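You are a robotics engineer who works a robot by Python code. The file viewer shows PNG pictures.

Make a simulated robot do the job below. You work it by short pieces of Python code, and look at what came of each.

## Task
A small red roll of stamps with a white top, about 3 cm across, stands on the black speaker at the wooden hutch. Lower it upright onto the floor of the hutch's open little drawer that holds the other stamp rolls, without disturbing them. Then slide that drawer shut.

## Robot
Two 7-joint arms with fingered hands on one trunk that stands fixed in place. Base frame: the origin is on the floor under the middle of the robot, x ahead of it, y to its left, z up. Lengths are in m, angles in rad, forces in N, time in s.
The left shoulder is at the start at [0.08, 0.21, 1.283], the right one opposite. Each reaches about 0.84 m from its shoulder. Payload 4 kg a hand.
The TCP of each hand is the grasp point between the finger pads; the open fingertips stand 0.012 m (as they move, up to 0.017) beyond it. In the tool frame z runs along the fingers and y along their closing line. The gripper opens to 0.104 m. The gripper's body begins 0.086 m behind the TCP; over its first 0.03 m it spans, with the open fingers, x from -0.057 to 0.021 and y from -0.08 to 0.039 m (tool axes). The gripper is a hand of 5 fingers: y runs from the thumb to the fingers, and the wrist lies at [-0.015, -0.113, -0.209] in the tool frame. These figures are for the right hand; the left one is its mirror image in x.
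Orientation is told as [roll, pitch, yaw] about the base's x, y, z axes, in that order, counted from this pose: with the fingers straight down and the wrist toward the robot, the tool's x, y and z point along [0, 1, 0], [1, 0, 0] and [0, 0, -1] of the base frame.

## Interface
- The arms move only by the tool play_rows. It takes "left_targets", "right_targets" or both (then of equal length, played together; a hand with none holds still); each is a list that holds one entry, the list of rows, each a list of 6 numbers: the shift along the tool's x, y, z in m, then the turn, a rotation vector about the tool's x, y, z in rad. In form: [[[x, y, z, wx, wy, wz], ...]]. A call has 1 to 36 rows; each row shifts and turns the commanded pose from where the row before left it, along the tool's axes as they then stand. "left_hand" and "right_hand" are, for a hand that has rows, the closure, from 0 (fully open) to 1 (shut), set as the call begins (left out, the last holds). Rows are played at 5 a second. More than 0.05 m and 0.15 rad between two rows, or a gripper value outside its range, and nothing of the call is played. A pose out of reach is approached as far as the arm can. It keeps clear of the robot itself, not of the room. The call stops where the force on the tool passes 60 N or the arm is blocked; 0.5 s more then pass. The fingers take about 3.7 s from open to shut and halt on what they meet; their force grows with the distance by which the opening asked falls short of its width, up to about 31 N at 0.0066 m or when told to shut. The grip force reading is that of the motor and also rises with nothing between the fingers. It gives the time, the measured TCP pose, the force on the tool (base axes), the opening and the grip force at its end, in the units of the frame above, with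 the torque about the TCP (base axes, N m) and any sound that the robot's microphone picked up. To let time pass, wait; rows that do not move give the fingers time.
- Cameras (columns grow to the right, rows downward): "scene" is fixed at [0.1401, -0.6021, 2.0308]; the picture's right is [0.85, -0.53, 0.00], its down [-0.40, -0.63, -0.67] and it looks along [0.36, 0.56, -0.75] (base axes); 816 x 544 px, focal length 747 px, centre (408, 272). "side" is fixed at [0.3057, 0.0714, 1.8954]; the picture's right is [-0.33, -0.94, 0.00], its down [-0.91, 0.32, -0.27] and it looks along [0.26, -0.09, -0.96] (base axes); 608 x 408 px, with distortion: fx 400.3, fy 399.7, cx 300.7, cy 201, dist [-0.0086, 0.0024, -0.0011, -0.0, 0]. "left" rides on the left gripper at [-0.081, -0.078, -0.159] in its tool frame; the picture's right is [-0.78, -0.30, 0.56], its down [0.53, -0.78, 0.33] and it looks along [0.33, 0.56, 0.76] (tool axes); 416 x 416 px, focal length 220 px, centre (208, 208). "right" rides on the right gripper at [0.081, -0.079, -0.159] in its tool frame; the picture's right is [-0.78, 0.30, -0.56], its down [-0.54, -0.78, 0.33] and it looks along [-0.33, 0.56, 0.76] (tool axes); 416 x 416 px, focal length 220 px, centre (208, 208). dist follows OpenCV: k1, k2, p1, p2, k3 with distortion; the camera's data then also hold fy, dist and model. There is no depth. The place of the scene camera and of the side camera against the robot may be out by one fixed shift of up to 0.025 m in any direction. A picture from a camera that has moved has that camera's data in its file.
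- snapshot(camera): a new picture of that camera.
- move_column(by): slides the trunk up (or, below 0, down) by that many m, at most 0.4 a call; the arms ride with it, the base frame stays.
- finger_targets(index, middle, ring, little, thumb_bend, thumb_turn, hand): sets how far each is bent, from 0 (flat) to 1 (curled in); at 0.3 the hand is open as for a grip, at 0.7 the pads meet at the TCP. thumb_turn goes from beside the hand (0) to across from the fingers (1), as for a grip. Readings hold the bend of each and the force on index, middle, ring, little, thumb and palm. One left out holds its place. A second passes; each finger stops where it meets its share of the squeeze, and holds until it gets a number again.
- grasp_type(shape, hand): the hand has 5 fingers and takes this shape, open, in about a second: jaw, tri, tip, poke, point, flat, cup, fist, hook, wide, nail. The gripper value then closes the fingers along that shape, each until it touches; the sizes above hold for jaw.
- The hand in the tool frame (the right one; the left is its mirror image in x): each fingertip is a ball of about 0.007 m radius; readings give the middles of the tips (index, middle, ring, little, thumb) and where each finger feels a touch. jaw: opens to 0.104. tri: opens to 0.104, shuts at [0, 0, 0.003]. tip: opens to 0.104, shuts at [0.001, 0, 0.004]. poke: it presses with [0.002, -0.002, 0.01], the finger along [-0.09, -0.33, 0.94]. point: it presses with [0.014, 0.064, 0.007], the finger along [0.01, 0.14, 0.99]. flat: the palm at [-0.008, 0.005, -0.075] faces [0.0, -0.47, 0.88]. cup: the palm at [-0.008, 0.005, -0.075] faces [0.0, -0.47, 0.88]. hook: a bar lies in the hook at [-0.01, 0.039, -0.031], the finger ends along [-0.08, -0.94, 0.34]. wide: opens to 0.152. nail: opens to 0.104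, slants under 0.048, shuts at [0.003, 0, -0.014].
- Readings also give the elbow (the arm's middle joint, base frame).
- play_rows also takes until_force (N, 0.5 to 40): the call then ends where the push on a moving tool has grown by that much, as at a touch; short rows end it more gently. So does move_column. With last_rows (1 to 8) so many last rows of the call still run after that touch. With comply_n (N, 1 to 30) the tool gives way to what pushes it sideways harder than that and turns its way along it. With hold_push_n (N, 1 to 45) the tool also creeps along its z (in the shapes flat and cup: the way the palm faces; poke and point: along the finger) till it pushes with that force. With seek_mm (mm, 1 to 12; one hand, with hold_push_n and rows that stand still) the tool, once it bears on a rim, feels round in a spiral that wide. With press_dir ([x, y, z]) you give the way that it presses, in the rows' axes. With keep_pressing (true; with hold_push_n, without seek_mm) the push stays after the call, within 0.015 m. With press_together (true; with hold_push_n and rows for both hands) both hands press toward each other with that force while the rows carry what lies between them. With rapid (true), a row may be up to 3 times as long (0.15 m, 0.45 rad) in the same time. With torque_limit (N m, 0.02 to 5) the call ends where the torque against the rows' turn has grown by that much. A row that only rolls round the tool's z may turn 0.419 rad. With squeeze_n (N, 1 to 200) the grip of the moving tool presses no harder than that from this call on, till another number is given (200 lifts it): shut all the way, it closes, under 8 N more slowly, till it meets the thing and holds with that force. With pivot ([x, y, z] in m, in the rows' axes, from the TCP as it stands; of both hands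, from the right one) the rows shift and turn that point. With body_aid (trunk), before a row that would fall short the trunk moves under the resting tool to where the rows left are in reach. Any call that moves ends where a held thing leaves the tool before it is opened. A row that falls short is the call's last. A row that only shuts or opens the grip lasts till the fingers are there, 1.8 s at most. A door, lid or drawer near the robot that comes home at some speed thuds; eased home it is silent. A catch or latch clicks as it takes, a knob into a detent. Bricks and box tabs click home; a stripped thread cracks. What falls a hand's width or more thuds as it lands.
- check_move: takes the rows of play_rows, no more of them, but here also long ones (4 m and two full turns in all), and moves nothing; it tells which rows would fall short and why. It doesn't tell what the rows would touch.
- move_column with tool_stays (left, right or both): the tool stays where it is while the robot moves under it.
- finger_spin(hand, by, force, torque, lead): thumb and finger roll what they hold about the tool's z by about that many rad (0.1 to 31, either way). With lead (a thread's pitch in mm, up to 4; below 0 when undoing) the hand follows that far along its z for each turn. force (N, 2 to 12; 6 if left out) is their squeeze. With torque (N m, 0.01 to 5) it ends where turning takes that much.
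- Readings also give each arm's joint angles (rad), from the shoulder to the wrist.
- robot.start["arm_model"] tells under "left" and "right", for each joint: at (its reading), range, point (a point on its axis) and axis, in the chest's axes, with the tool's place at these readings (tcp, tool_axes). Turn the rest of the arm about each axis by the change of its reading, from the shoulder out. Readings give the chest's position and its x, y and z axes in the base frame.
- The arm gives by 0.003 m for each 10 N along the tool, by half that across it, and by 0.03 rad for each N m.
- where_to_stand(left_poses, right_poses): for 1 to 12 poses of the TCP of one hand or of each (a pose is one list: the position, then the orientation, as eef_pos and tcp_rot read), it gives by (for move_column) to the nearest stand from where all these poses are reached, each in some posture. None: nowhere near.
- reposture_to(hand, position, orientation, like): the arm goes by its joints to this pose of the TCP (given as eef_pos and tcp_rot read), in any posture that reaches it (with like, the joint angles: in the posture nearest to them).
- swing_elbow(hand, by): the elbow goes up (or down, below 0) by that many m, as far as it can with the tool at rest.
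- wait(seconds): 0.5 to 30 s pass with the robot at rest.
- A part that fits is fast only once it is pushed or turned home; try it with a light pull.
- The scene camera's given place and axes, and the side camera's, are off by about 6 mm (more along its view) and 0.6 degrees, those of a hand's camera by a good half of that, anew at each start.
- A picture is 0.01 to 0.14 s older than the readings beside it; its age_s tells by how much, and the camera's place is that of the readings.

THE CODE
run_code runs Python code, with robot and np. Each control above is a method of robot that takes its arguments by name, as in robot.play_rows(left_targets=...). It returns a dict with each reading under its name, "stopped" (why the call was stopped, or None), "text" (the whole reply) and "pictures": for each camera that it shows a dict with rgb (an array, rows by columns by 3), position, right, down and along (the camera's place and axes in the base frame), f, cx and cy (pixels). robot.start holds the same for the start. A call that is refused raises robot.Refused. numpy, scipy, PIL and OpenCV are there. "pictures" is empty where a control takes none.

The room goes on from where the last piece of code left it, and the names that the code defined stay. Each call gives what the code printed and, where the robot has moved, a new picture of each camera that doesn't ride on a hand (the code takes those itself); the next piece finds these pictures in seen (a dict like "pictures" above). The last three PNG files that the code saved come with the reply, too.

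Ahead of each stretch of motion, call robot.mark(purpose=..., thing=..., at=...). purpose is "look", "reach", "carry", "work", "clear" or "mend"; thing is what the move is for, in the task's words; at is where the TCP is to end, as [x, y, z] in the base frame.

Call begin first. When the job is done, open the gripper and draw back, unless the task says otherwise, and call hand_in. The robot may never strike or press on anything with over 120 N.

Request:
begin()

```text
The code runs in /workdir/runs/start0.
time_s: 0.0
left_eef_pos: [0.4703, 0.2253, 1.3034]
left_tcp_rot: [0.001, 0.001, -0.001]
left_wrist_force: [1.1, -0.3, -0.4]
left_torque: [0.01, 0.03, 0.01]
left_finger_gap: 0.1038
left_finger_force: 0.0
left_shape: jaw
left_bend: [0.3, 0.3, 0.3, 0.3, 0.3, 0.97]
left_finger forces: [0.0, 0.0, 0.1, 0.1, 0.0, 0.1]
left_fingertips: [[-0.0058, 0.0583, 0.0031], [0.011, 0.0591, 0.0037], [0.0281, 0.0604, 0.0], [0.0432, 0.0564, -0.0183], [-0.0007, -0.0588, 0.0019]]
left_joint angles: [0.787, 1.658, -0.681, 1.731, 1.244, -2.016, 0.724]
left_elbow: [0.2804, 0.431, 1.2908]
right_eef_pos: [0.5655, -0.2283, 1.2035]
right_tcp_rot: [-0.001, 0.002, -0.003]
right_wrist_force: [-0.4, -0.3, 0.0]
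right_torque: [-0.02, -0.01, 0.0]
right_finger_gap: 0.1038
right_finger_force: 0.0
right_shape: jaw
right_bend: [0.3, 0.3, 0.3, 0.3, 0.3, 0.97]
right_finger forces: [0.1, 0.0, 0.1, 0.0, 0.0, 0.0]
right_fingertips: [[0.0057, 0.0581, 0.003], [-0.0116, 0.0589, 0.0037], [-0.0286, 0.0587, 0.0003], [-0.043, 0.0564, -0.0184], [0.0003, -0.0593, 0.002]]
right_joint angles: [-0.213, 1.173, 0.408, 1.588, -0.361, -2.016, -0.358]
right_elbow: [0.3412, -0.1437, 1.1517]
trunk travel left (down, up): [-0.658, 0.182]
chest position: [0.0037, 0.0012, 1.2827]
chest axes: [[1.0, -0.0004, -0.003], [0.0004, 1.0, -0.0006], [0.003, 0.0006, 1.0]]
at 0 s; pictures: scene, side
```

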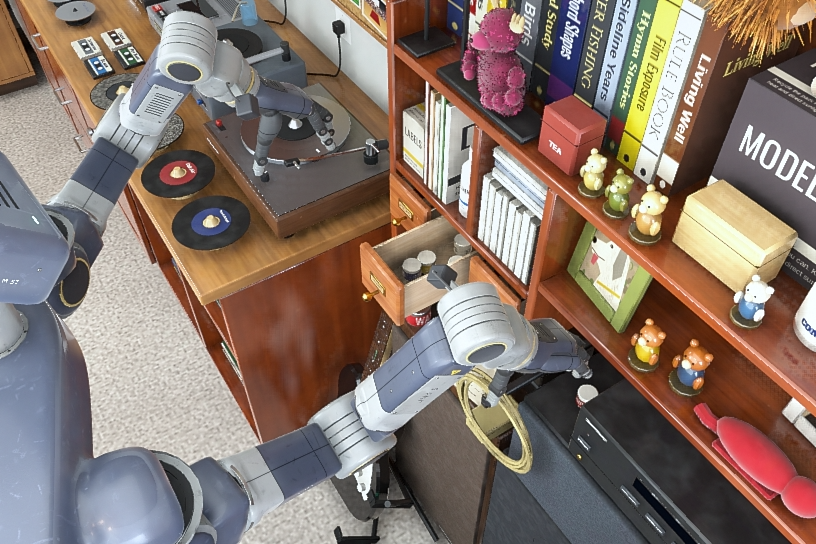

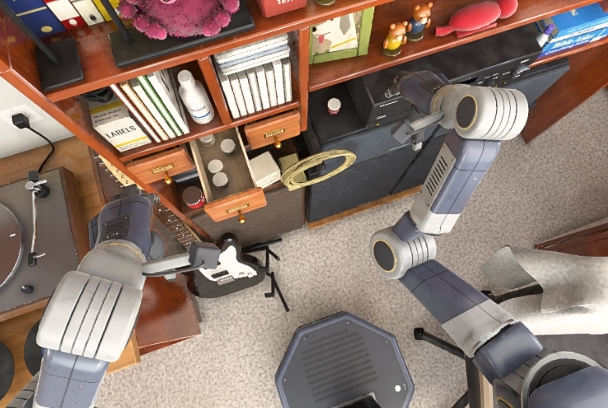

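```python
from PIL import Image
import json
print(robot.start.keys())
P=robot.start['pictures']
for k,v in P.items():
    print(k,{a:b for a,b in v.items() if a!='rgb'})
def save(im,name,box=None,s=1):
    I=Image.fromarray(np.asarray(im).astype(np.uint8))
    if box: I=I.crop(box)
    I=I.resize((int(I.width*s),int(I.height*s)),Image.LANCZOS)
    I.save(name)
save(P['scene']['rgb'],'a.png',(340,170,640,450),4)
save(P['side']['rgb'],'b.png',(150,60,410,250),4.5)
r=robot.snapshot(camera='right')
print({a:b for a,b in r['pictures']['right'].items() if a!='rgb'})
save(r['pictures']['right']['rgb'],'c.png',None,2.4)
print(robot.start['arm_model'])
```

```text
dict_keys(['stopped', 'text', 'time_s', 'left_eef_pos', 'left_tcp_rot', 'left_wrist_force', 'left_torque', 'left_finger_gap', 'left_finger_force', 'left_shape', 'left_bend', 'left_finger forces', 'left_fingertips', 'left_joint angles', 'left_elbow', 'right_eef_pos', 'right_tcp_rot', 'right_wrist_force', 'right_torque', 'right_finger_gap', 'right_finger_force', 'right_shape', 'right_bend', 'right_finger forces', 'right_fingertips', 'right_joint angles', 'right_elbow', 'trunk travel left (down, up)', 'chest position', 'chest axes', 'pictures', 'arm_model'])
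scene {'position': array([ 0.1401, -0.6021,  2.0308]), 'right': array([ 0.8457, -0.5336,  0.    ]), 'down': array([-0.3978, -0.6305, -0.6665]), 'along': array([ 0.3557,  0.5637, -0.7455]), 'f': 747.3, 'cx': 408.0, 'cy': 272.0, 'age_s': 0.034}
right {'position': array([ 0.4866, -0.1461,  1.3614]), 'right': array([ 0.2961, -0.776 ,  0.5569]), 'down': array([-0.7779, -0.5343, -0.3308]), 'along': array([ 0.5543, -0.3353, -0.7618]), 'f': 220.2, 'cx': 208.0, 'cy': 208.0, 'age_s': 0.025}
left {'position': array([0.3916, 0.145 , 1.4609]), 'right': array([-0.2989, -0.7758, -0.5557]), 'down': array([-0.7769,  0.536 , -0.3304]), 'along': array([ 0.5542,  0.333 , -0.7629]), 'f': 220.2, 'cx': 208.0, 'cy': 208.0, 'age_s': 0.03}
side {'position': array([0.3057, 0.0714, 1.8954]), 'right': array([-0.3318, -0.9434,  0.    ]), 'down': array([-0.9077,  0.3192, -0.2725]), 'along': array([ 0.257 , -0.0904, -0.9622]), 'f': 400.3, 'cx': 300.7, 'cy': 201.0, 'fy': 399.7, 'dist': array([-0.0086,  0.0024, -0.0011, -0.    ,  0.    ]), 'model': 'radial', 'age_s': 0.026}
{'position': array([ 0.4866, -0.1461,  1.3614]), 'right': array([ 0.2961, -0.776 ,  0.5569]), 'down': array([-0.7779, -0.5343, -0.3308]), 'along': array([ 0.5543, -0.3353, -0.7618]), 'f': 220.2, 'cx': 208.0, 'cy': 208.0, 'age_s': 0.025}
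{'left': {'at': [0.78784, 1.65736, -0.68033, 1.73137, 1.24425, -2.01516, 0.72396], 'range': [[-1.8675, 1.8675], [-1.15192, 2.16421], [-2.56563, 2.56563], [0.03491, 2.56563], [-2.86234, 2.86234], [-2.00713, 2.00713], [-3.00197, 3.00197]], 'point': [[0.076, 0.2092, 0.0705], [0.0762, 0.2092, 0.0005], [0.1394, 0.2728, 0.0085], [0.279, 0.4309, 0.0117], [0.2906, 0.361, 0.0795], [0.3475, 0.239, 0.2328], [0.3898, 0.239, 0.177]], 'axis': [[-0.003, -0.0006, 1.0], [0.7088, -0.7054, 0.0017], [-0.7025, -0.7061, -0.089], [0.5912, -0.5094, -0.6253], [-0.2787, 0.5985, -0.7511], [-0.5272, -0.7491, -0.4013], [-0.605, -0.0007, 0.7962]], 'slides': [False, False, False, False, False, False, False], 'tcp': [0.4618, 0.2241, 0.024], 'tool_axes': [[-0.0003, 1.0, 0.0006], [1.0, 0.0003, 0.0041], [0.0041, 0.0006, -1.0]]}, 'right': {'at': [-0.21276, 1.17356, 0.40823, 1.58912, -0.36111, -2.01568, -0.35849], 'range': [[-1.8675, 1.8675], [-1.15192, 2.16421], [-2.56563, 2.56563], [0.03491, 2.56563], [-2.86234, 2.86234], [-2.00713, 2.00713], [-3.00197, 3.00197]], 'point': [[0.076, -0.2108, 0.0702], [0.0762, -0.2108, 0.0002], [0.1574, -0.1933, -0.0344], [0.3384, -0.1461, -0.132], [0.3597, -0.1803, -0.0426], [0.4437, -0.245, 0.1317], [0.4861, -0.245, 0.076]], 'axis': [[0.003, 0.0006, -1.0], [0.2111, -0.9775, 0.0], [0.9025, 0.1949, -0.384], [0.0447, -0.9293, -0.3666], [0.4118, -0.3172, 0.8543], [-0.2798, -0.9362, -0.2127], [0.6057, -0.0002, -0.7957]], 'slides': [False, False, False, False, False, False, False], 'tcp': [0.5582, -0.23, -0.077], 'tool_axes': [[0.0007, 1.0, 0.0002], [1.0, -0.0007, 0.0048], [0.0048, 0.0002, -1.0]]}}
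at 0 s; pictures: a.png, b.png, c.png
```

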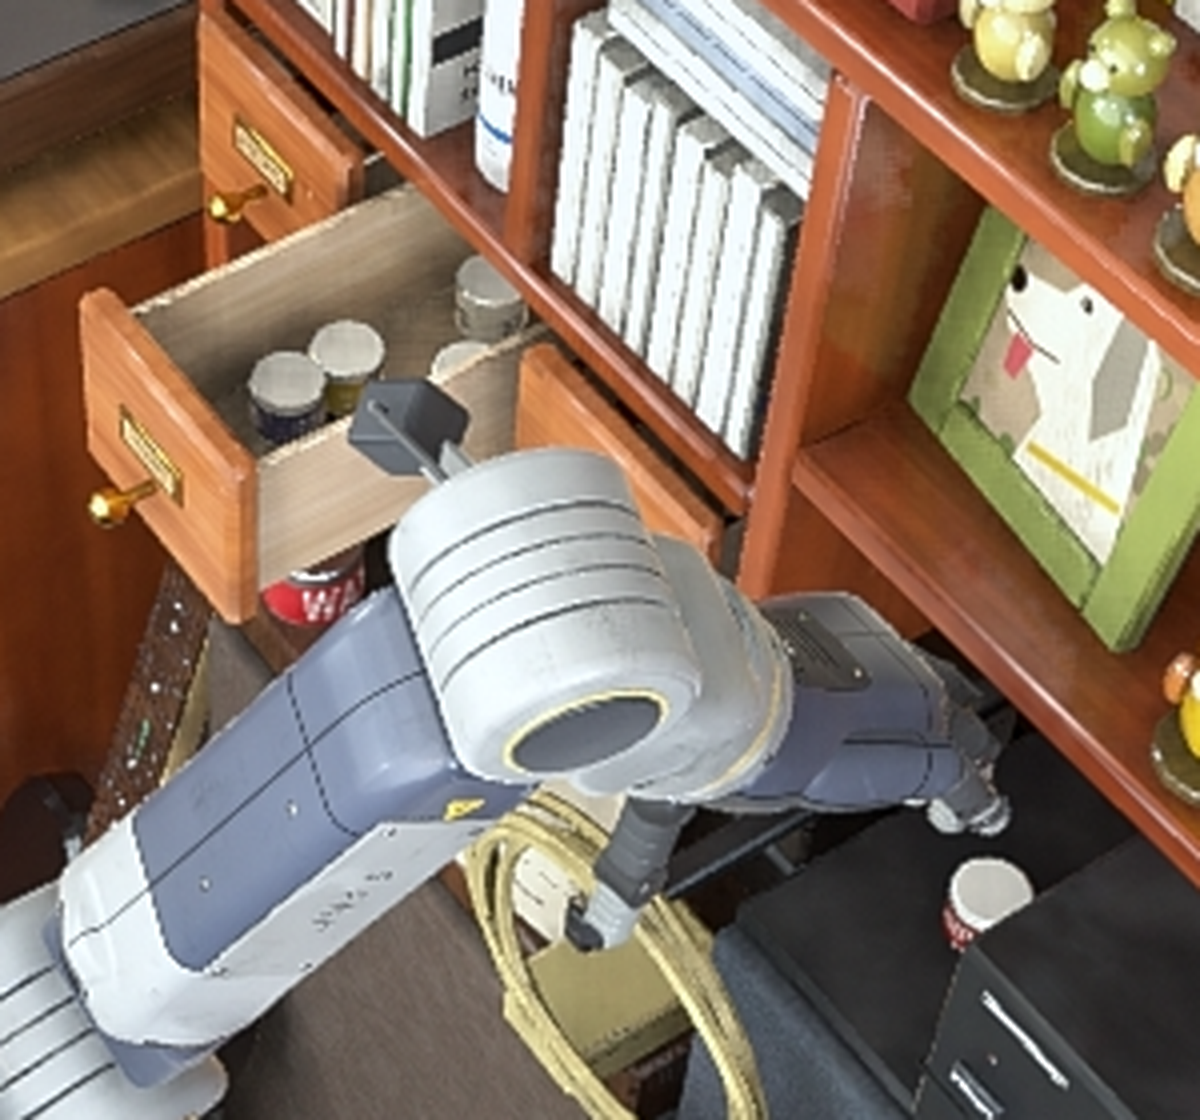

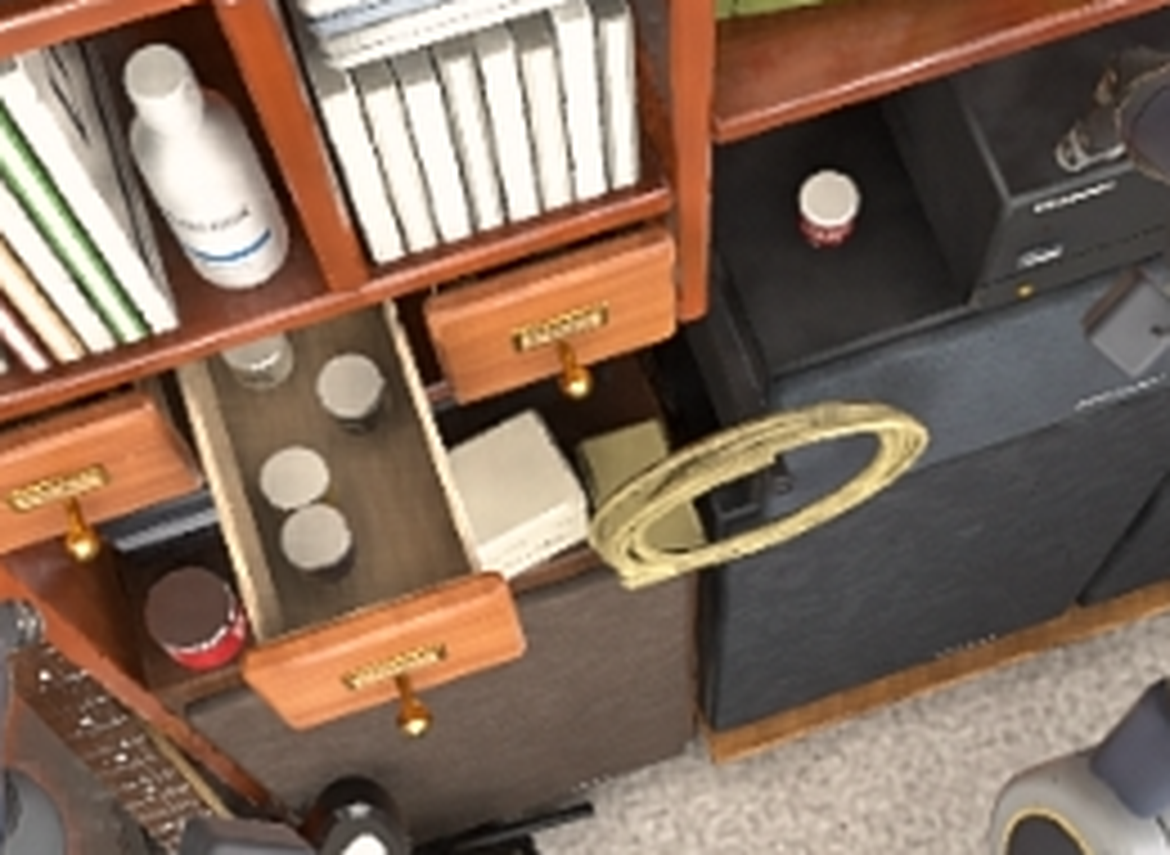

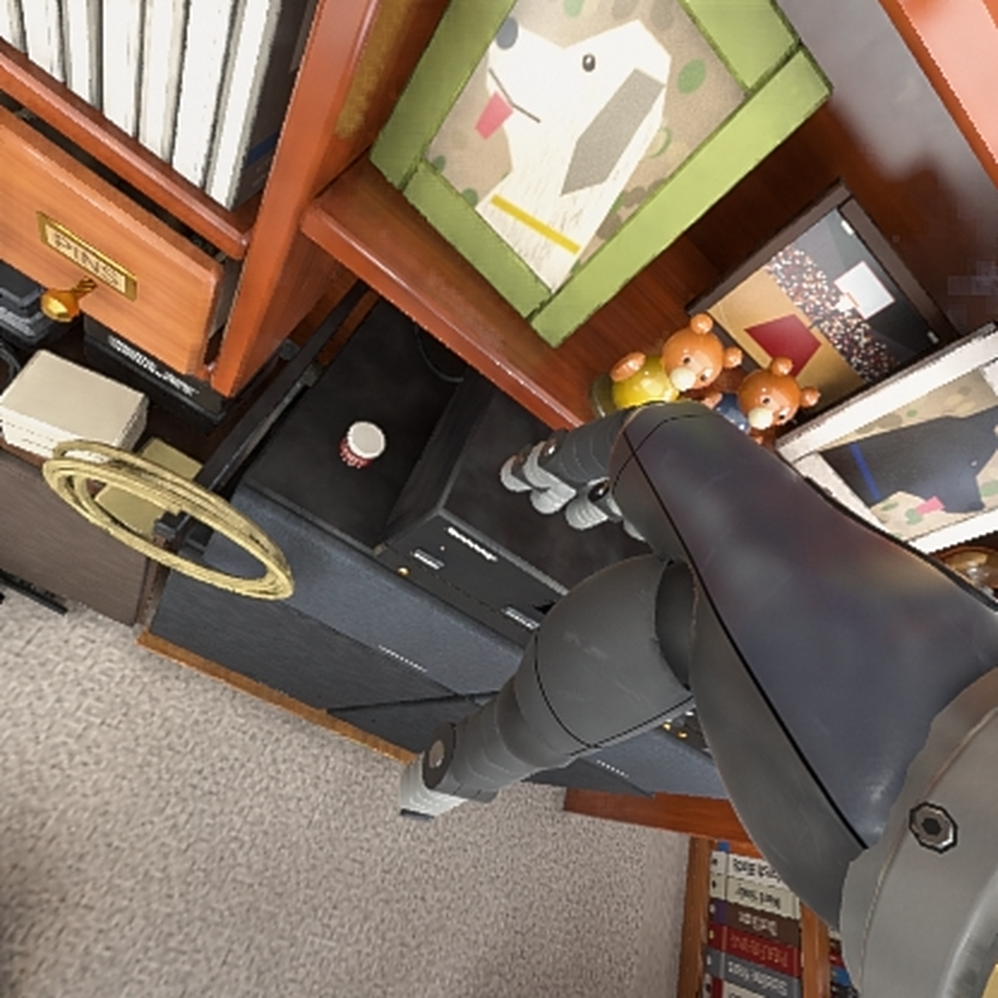

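```python
S0={k:robot.snapshot(camera=k)['pictures'][k] for k in ['scene','side','left','right']}
save(S0['left']['rgb'],'a.png',None,2.6)
save(S0['scene']['rgb'],'b.png',None,1.8)
save(S0['side']['rgb'],'c.png',None,2.4)
```

```text
at 0 s; pictures: a.png, b.png, c.png
```

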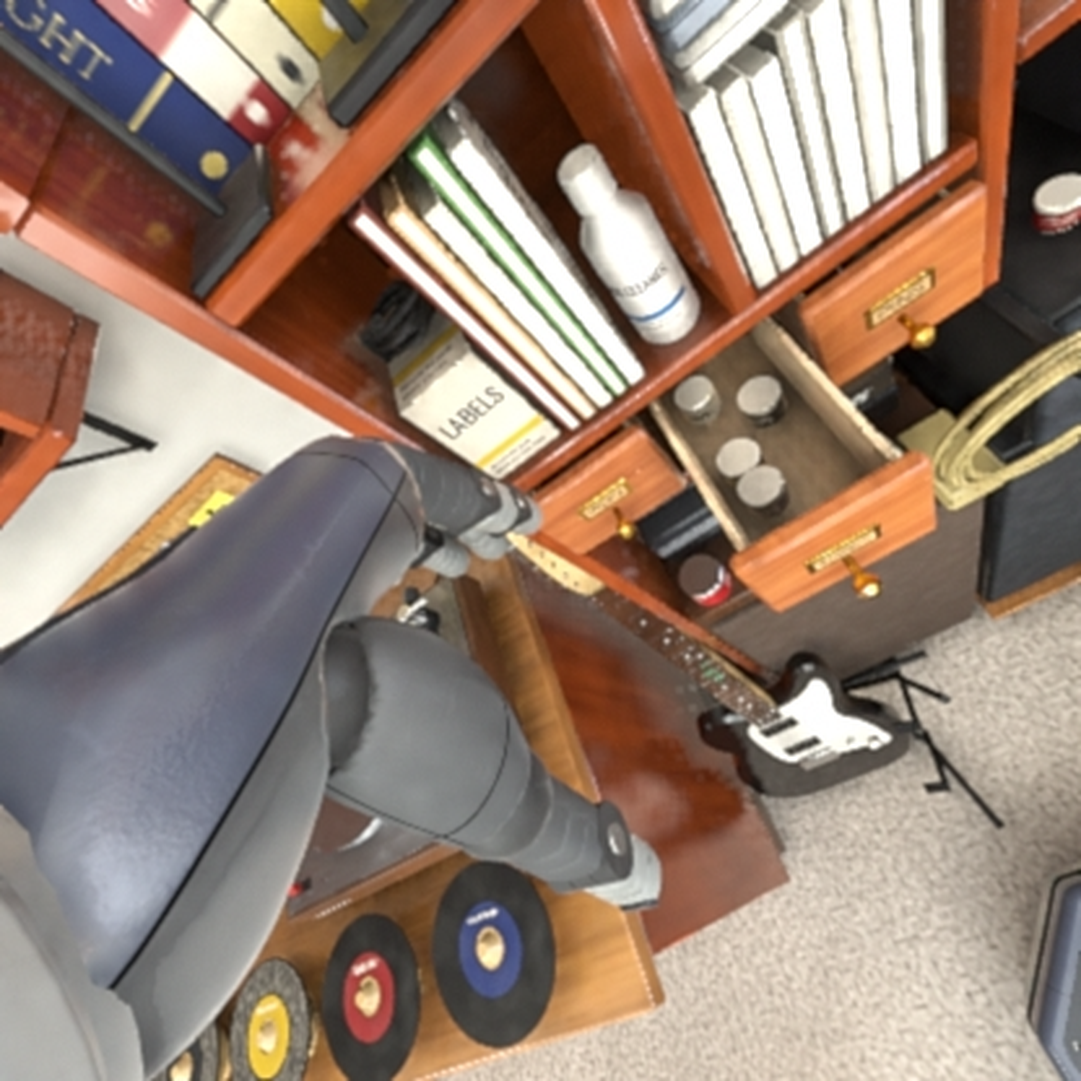

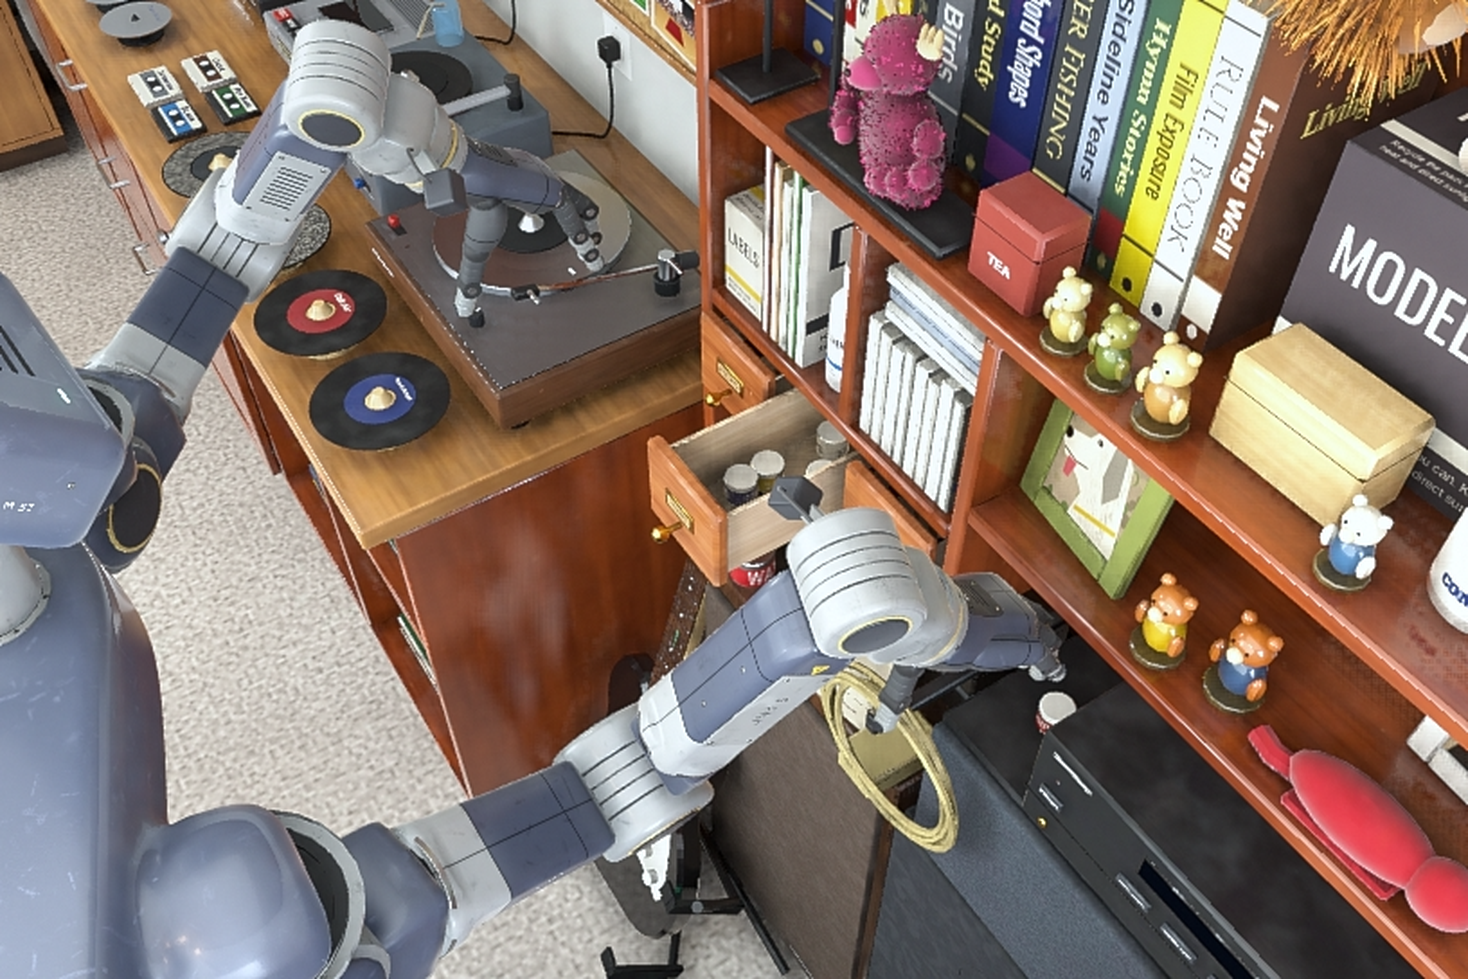

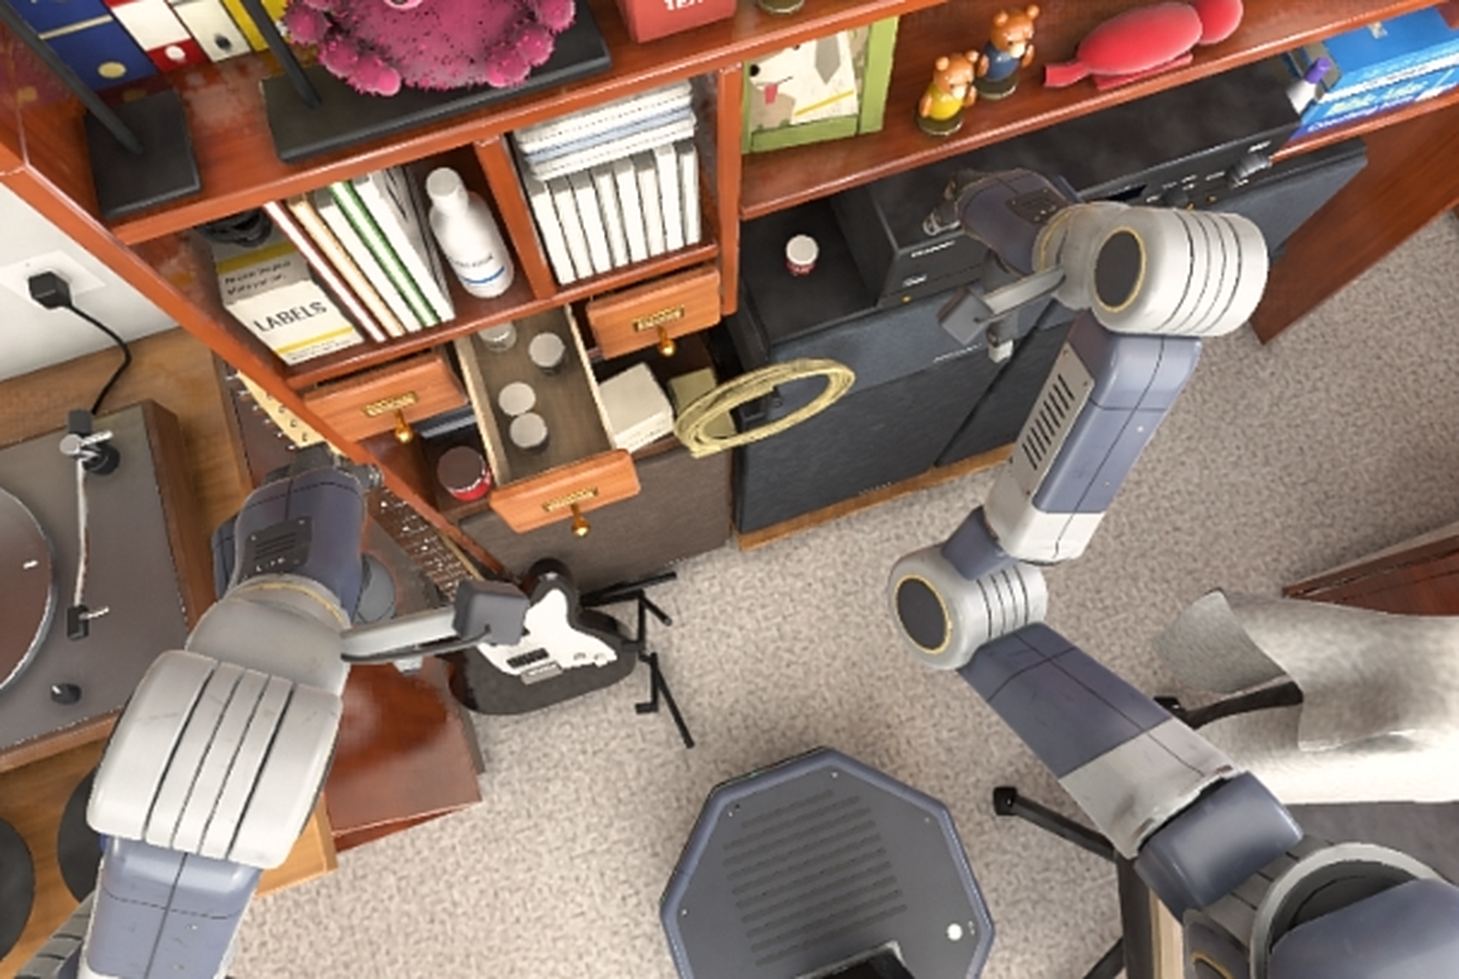

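```python
import cv2
from PIL import ImageDraw
from scipy.spatial.transform import Rotation as Rot
def ray(c,u,v):
    fx=c['f']; fy=c.get('fy',fx)
    x=(u-c['cx'])/fx; y=(v-c['cy'])/fy
    if 'dist' in c:
        K=np.array([[fx,0,c['cx']],[0,fy,c['cy']],[0,0,1.]])
        x,y=cv2.undistortPoints(np.array([[[u,v]]],float),K,np.array(c['dist'],float))[0,0]
    d=x*np.array(c['right'])+y*np.array(c['down'])+np.array(c['along'])
    return np.array(c['position'],float),d/np.linalg.norm(d)
def proj(c,p):
    q=np.array(p,float)-c['position']
    x=q@c['right'];y=q@c['down'];z=q@c['along']
    x=x/z;y=y/z
    if 'dist' in c:
        k1,k2,p1,p2,k3=c['dist'];r2=x*x+y*y
        s=1+k1*r2+k2*r2**2+k3*r2**3
        x,y=x*s+2*p1*x*y+p2*(r2+2*x*x),y*s+p1*(r2+2*y*y)+2*p2*x*y
    return np.array([c['cx']+c['f']*x,c['cy']+c.get('fy',c['f'])*y])
def tri(obs):
    A=np.zeros((3,3));b=np.zeros(3)
    for c,u,v in obs:
        o,d=ray(c,u,v);M=np.eye(3)-np.outer(d,d);A+=M;b+=M@o
    p=np.linalg.solve(A,b)
    return p,[np.round(proj(c,p)-[u,v],1).tolist() for c,u,v in obs]
def onplane(c,u,v,ax,val):
    o,d=ray(c,u,v);t=(val-o[ax])/d[ax];return o+t*d
def zoom(c,box,name,s=None,step=10,pts=None,gamma=1.0,lines=None):
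    im=np.asarray(c['rgb']).astype(float)
    if gamma!=1: im=255*(im/255)**gamma
    I=Image.fromarray(im.astype(np.uint8)).crop(box)
    if s is None: s=max(1,int(1150/max(I.width,I.height)))
    I=I.resize((I.width*s,I.height*s),Image.BICUBIC)
    D=ImageDraw.Draw(I,'RGBA')
    # continuous coords: pixel i covers [i,i+1)
    if step:
      for u in range((box[0]//step+1)*step,box[2],step):
        X=(u-box[0])*s;D.line([X,0,X,I.height],fill=(0,255,255,45));D.text((X+2,2),str(u),fill=(255,255,0,255))
      for v in range((box[1]//step+1)*step,box[3],step):
        Y=(v-box[1])*s;D.line([0,Y,I.width,Y],fill=(0,255,255,45));D.text((2,Y+2),str(v),fill=(255,255,0,255))
    if pts is not None:
        for p in pts:
            u,v=proj(c,p);X=(u-box[0])*s;Y=(v-box[1])*s
            D.ellipse([X-2.5,Y-2.5,X+2.5,Y+2.5],fill=(0,255,0,255))
    if lines is not None:
        for L in lines:
            q=[tuple((proj(c,p)-box[:2])*s) for p in L]
            D.line(q,fill=(0,255,0,255),width=1)
    I.save(name);return s
print(zoom(S0['scene'],(350,200,490,340),'a.png',8))
print(zoom(S0['side'],(175,105,315,235),'b.png',8))
print(zoom(S0['left'],(240,60,416,250),'c.png',6))
```

```text
8
8
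6
at 0 s; pictures: a.png, b.png, c.png
```

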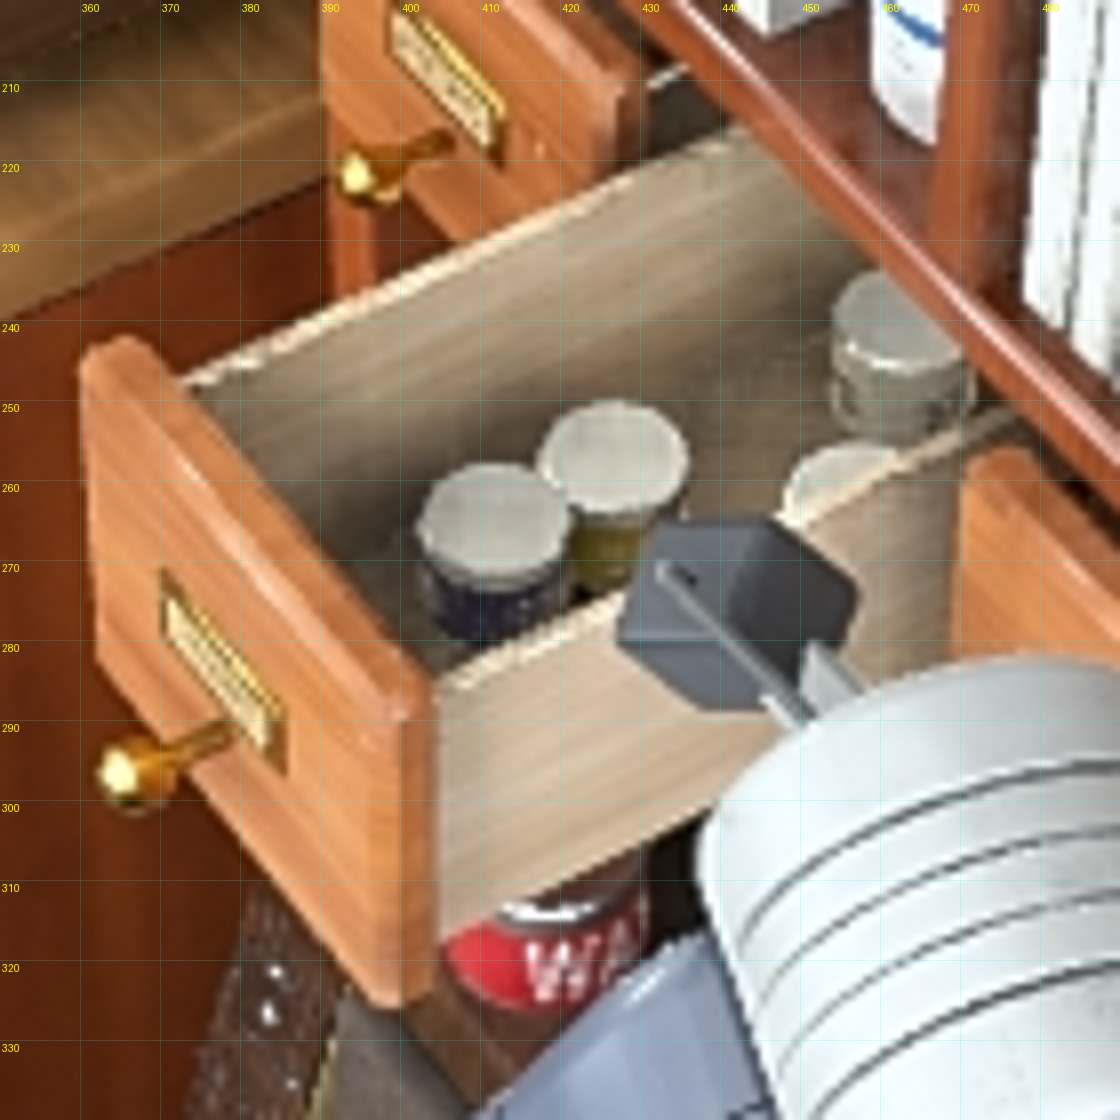

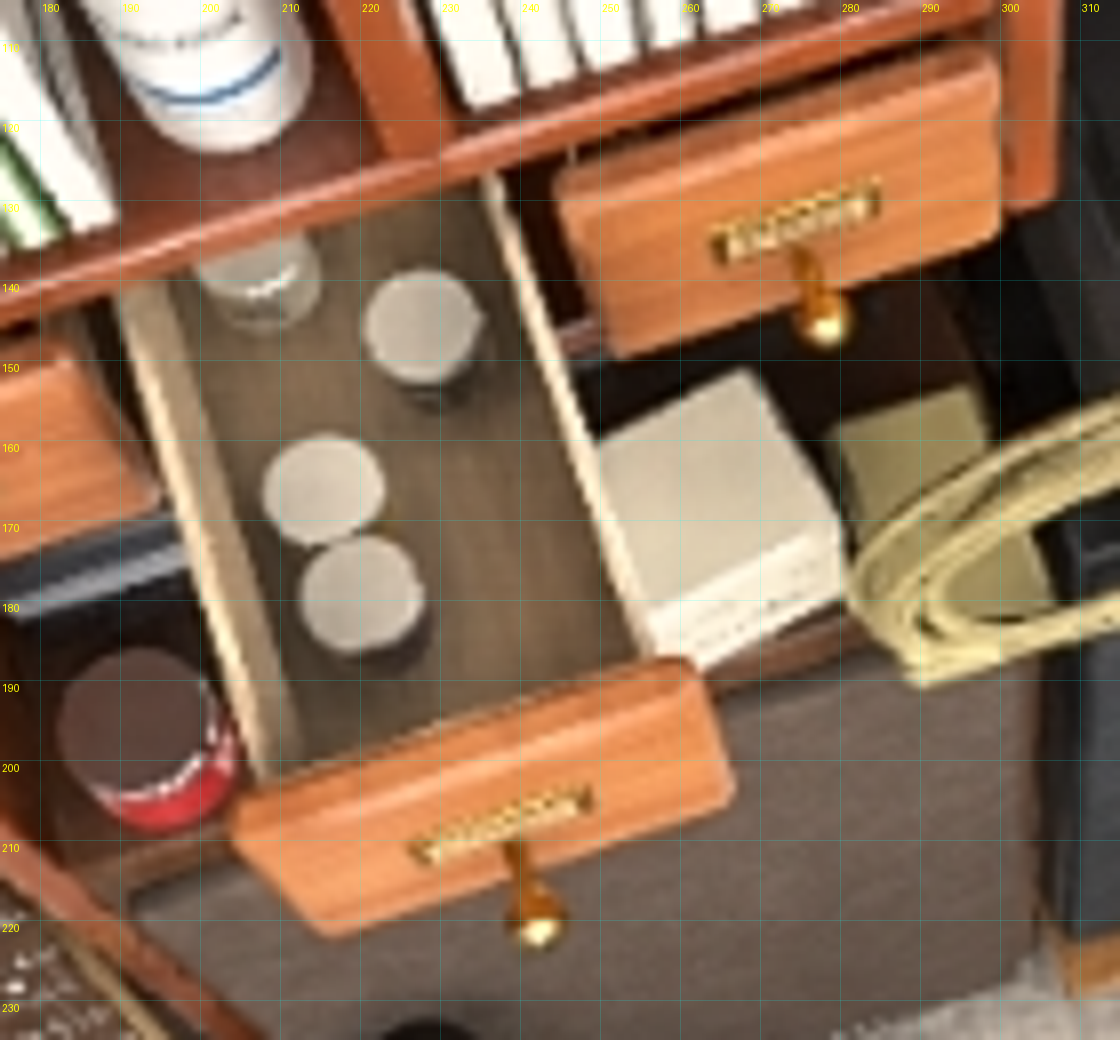

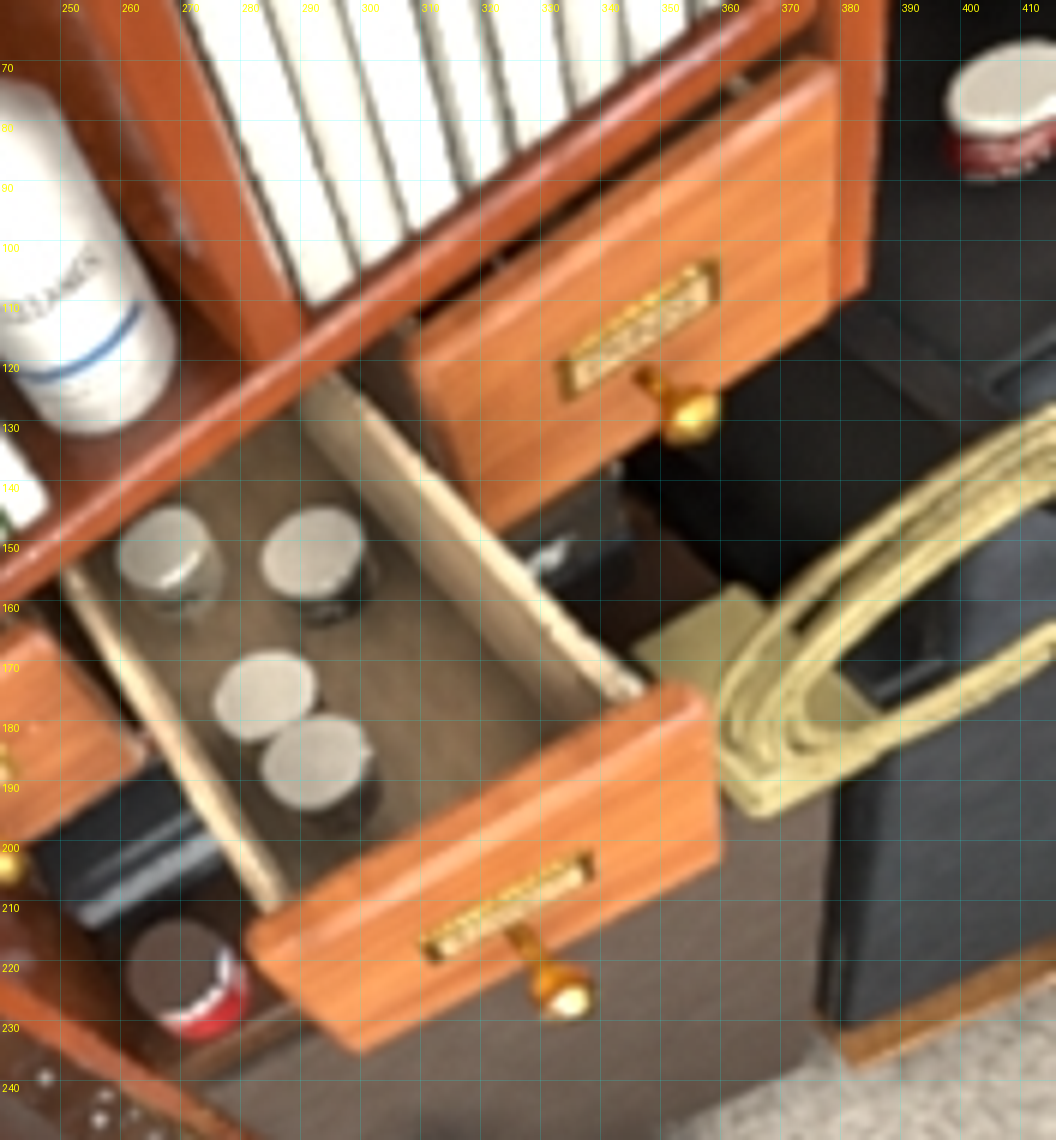

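```python
print(zoom(S0['scene'],(440,270,660,490),'a.png',5,gamma=0.65))
print(zoom(S0['side'],(270,60,420,210),'b.png',8,gamma=0.65))
print(zoom(S0['right'],(0,60,240,290),'c.png',5,gamma=0.65))
```

```text
5
8
5
at 0 s; pictures: a.png, b.png, c.png
```

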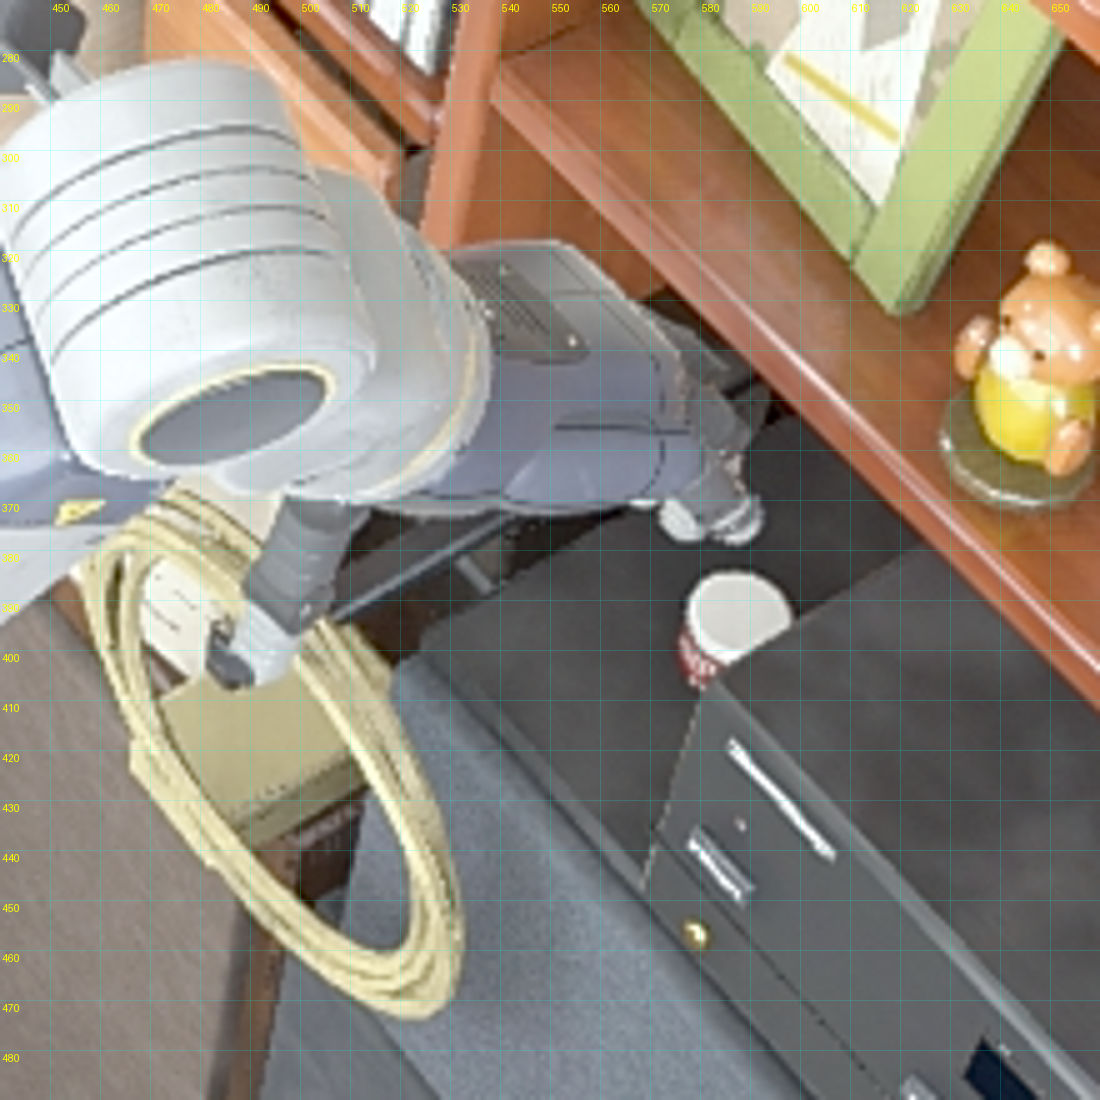

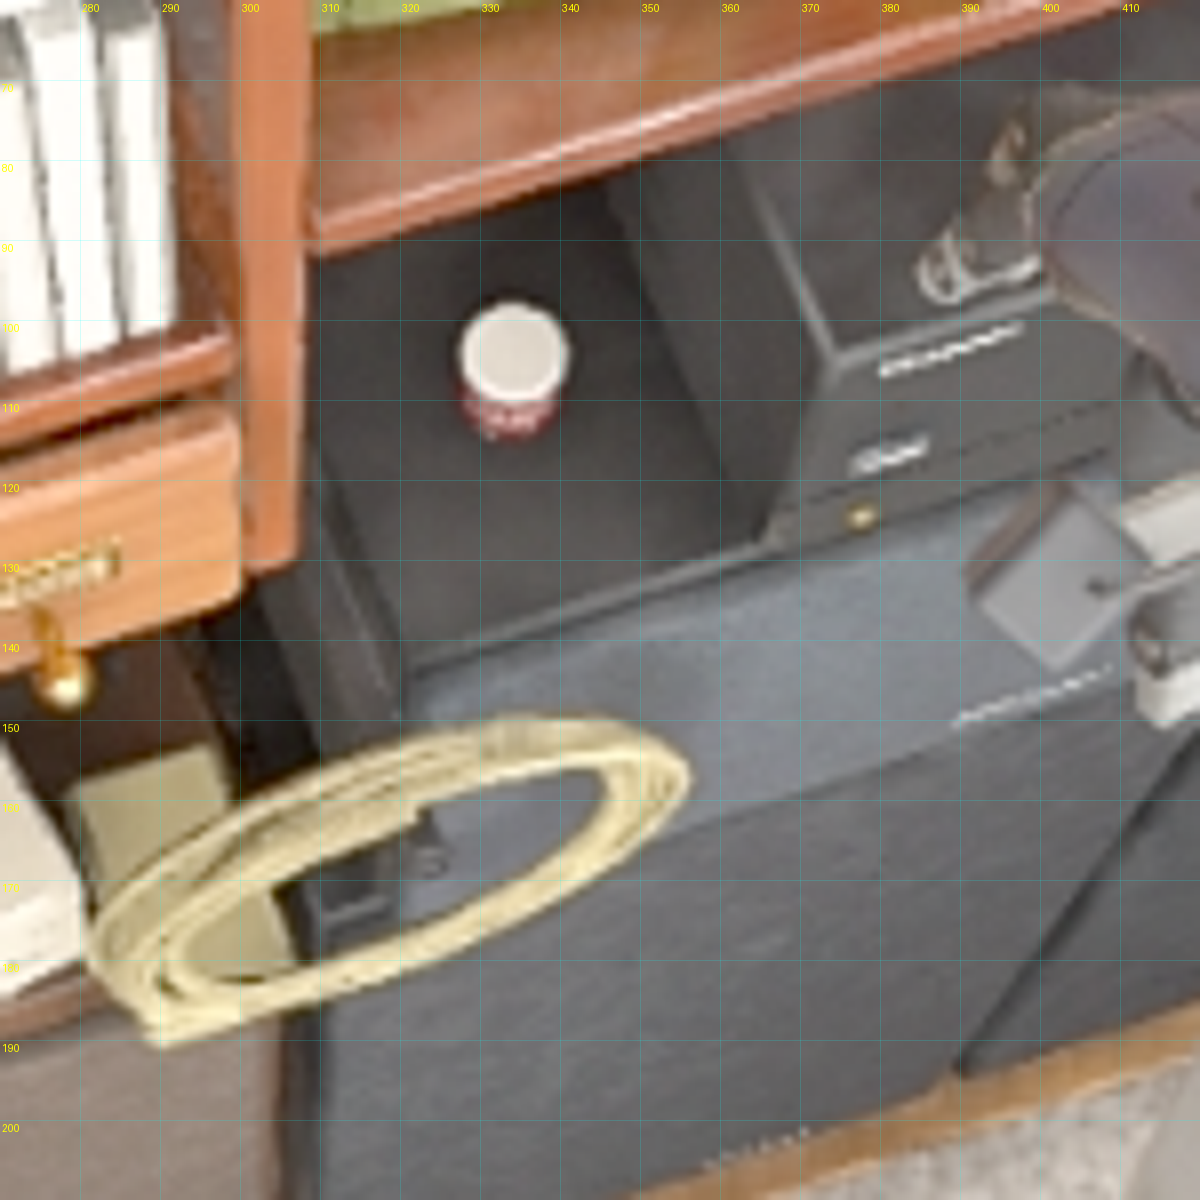

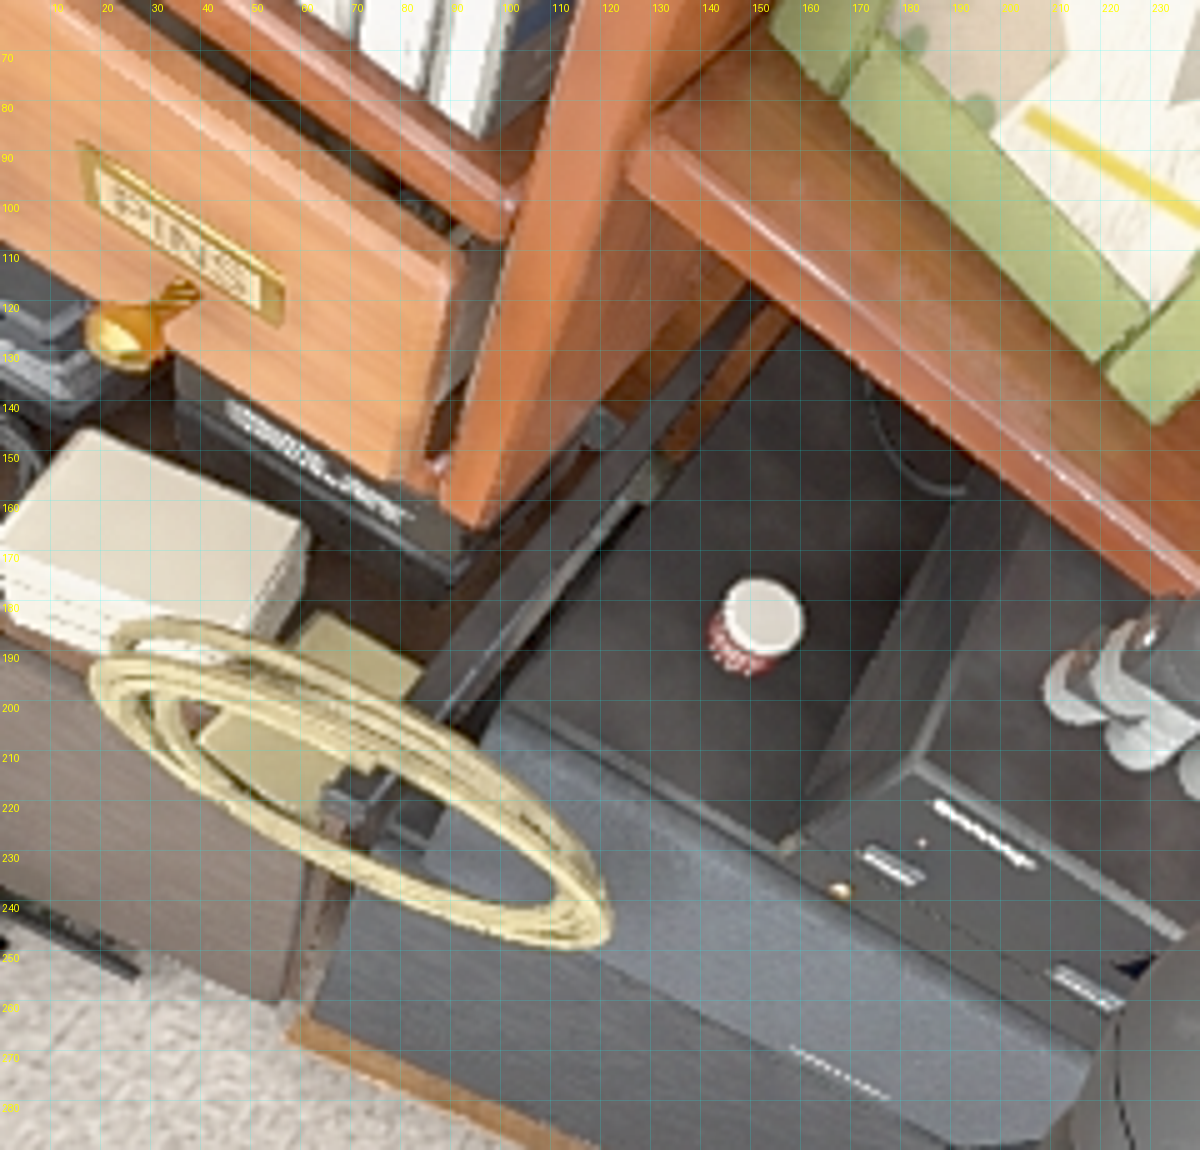

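```python
from scipy.optimize import least_squares
OBS={
'roll':{'scene':(587.8,393.8),'side':(334.2,104.0),'right':(152.7,183.3),'left':(410,74.7)},
'knob':{'scene':(366.7,297.0),'side':(242.0,219.6),'left':(333.6,225.0)},
'knobP':{'side':(278.0,144.5),'left':(354.8,128.6),'right':(25.2,127.0)},
'A':{'scene':(411.7,265.0),'side':(220.2,179.2),'left':(292.5,187.0)},
'B':{'scene':(426.6,257.0),'side':(215.5,166.0),'left':(284.3,176.0)},
'C':{'side':(227.8,145.8),'left':(292.2,152.0)},
'ampTL':{'scene':(581,405),'side':(374.3,104.3),'right':(183,213)},
'ampK':{'scene':(579,456.8),'side':(377.6,124.4),'right':(168,238)},
'ampBL':{'scene':(568.5,447.5),'side':(365.3,127.5),'right':(157,229)},
'logo1':{'scene':(586,418),'side':(380,106.5),'right':(187,220.5)},
'logo2':{'scene':(606.5,441),'side':(397.5,100.8),'right':(206.5,233)},
'labP':{'side':(274.5,133),'left':(346.3,115),'right':(37,107.5)},
'lab':{'scene':(378,284),'side':(237.8,208.2),'left':(324.6,211.3)},
'divB':{'side':(303.5,131),'right':(93,164),'left':(381.5,110)},
}
for k,o in OBS.items():
    p,e=tri([(S0[c],*uv) for c,uv in o.items()]);print(k,p.round(4),e)
def adj(c,dp,dr):
    c2=dict(c);R=Rot.from_rotvec(dr).as_matrix()
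    c2['position']=np.array(c['position'])+dp
    for a in ['right','down','along']: c2[a]=R@np.array(c[a])
    return c2
def Rtool(rpy): return Rot.from_euler('xyz',rpy).as_matrix()@np.array([[0,1,0],[1,0,0],[0,0,-1.]])
st=robot.start
tips={h:np.array(st[h+'_eef_pos'])+np.array(st[h+'_fingertips'])@Rtool(st[h+'_tcp_rot']).T for h in ['left','right']}
pts=list(tips['left'])+list(tips['right'])+[S0['left']['position'],S0['right']['position']]
zoom(S0['scene'],(220,70,370,200),'a.png',7,pts=pts)
zoom(S0['scene'],(420,250,610,420),'b.png',6,pts=pts)
zoom(S0['side'],(120,70,440,300),'c.png',4,pts=pts,step=20)
```

```text
roll [ 0.7595 -0.1858  0.9559] [[-0.3, 1.7], [1.8, 5.8], [2.2, -1.8], [-5.6, -2.9]]
knob [0.5186 0.1228 1.0585] [[2.0, -1.2], [3.0, 5.3], [-4.9, -3.7]]
knobP [ 0.6592 -0.0051  1.0513] [[2.8, 5.8], [-5.3, -2.6], [4.1, -1.9]]
A [0.6215 0.1417 1.0587] [[2.1, -0.1], [2.7, 5.3], [-4.5, -3.2]]
B [0.6538 0.1428 1.059 ] [[2.2, 0.2], [2.8, 5.6], [-4.7, -3.2]]
C [0.7296 0.1002 0.9975] [[3.7, 1.2], [-4.1, 0.1]]
ampTL [ 0.6759 -0.239   1.0691] [[1.3, 0.6], [0.5, 5.3], [3.8, -5.6]]
ampK [ 0.6711 -0.2667  0.9612] [[0.7, -0.3], [0.4, 4.3], [3.2, -3.8]]
ampBL [ 0.6795 -0.2401  0.9451] [[2.6, -1.4], [0.8, 4.3], [1.8, -2.7]]
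logo1 [ 0.6741 -0.2548  1.0562] [[0.9, 0.6], [0.4, 4.5], [3.2, -4.7]]
logo2 [ 0.6752 -0.2991  1.054 ] [[1.0, 0.5], [0.0, 4.6], [3.4, -4.3]]
labP [ 0.6813 -0.005   1.0704] [[2.8, 5.4], [-5.3, -2.1], [4.1, -1.3]]
lab [0.5405 0.1226 1.0775] [[1.5, -0.6], [3.0, 5.2], [-5.2, -3.9]]
divB [ 0.6983 -0.0815  0.9933] [[2.9, 5.2], [2.3, -1.3], [-5.7, -2.1]]
at 0 s; pictures: a.png, b.png, c.png
```

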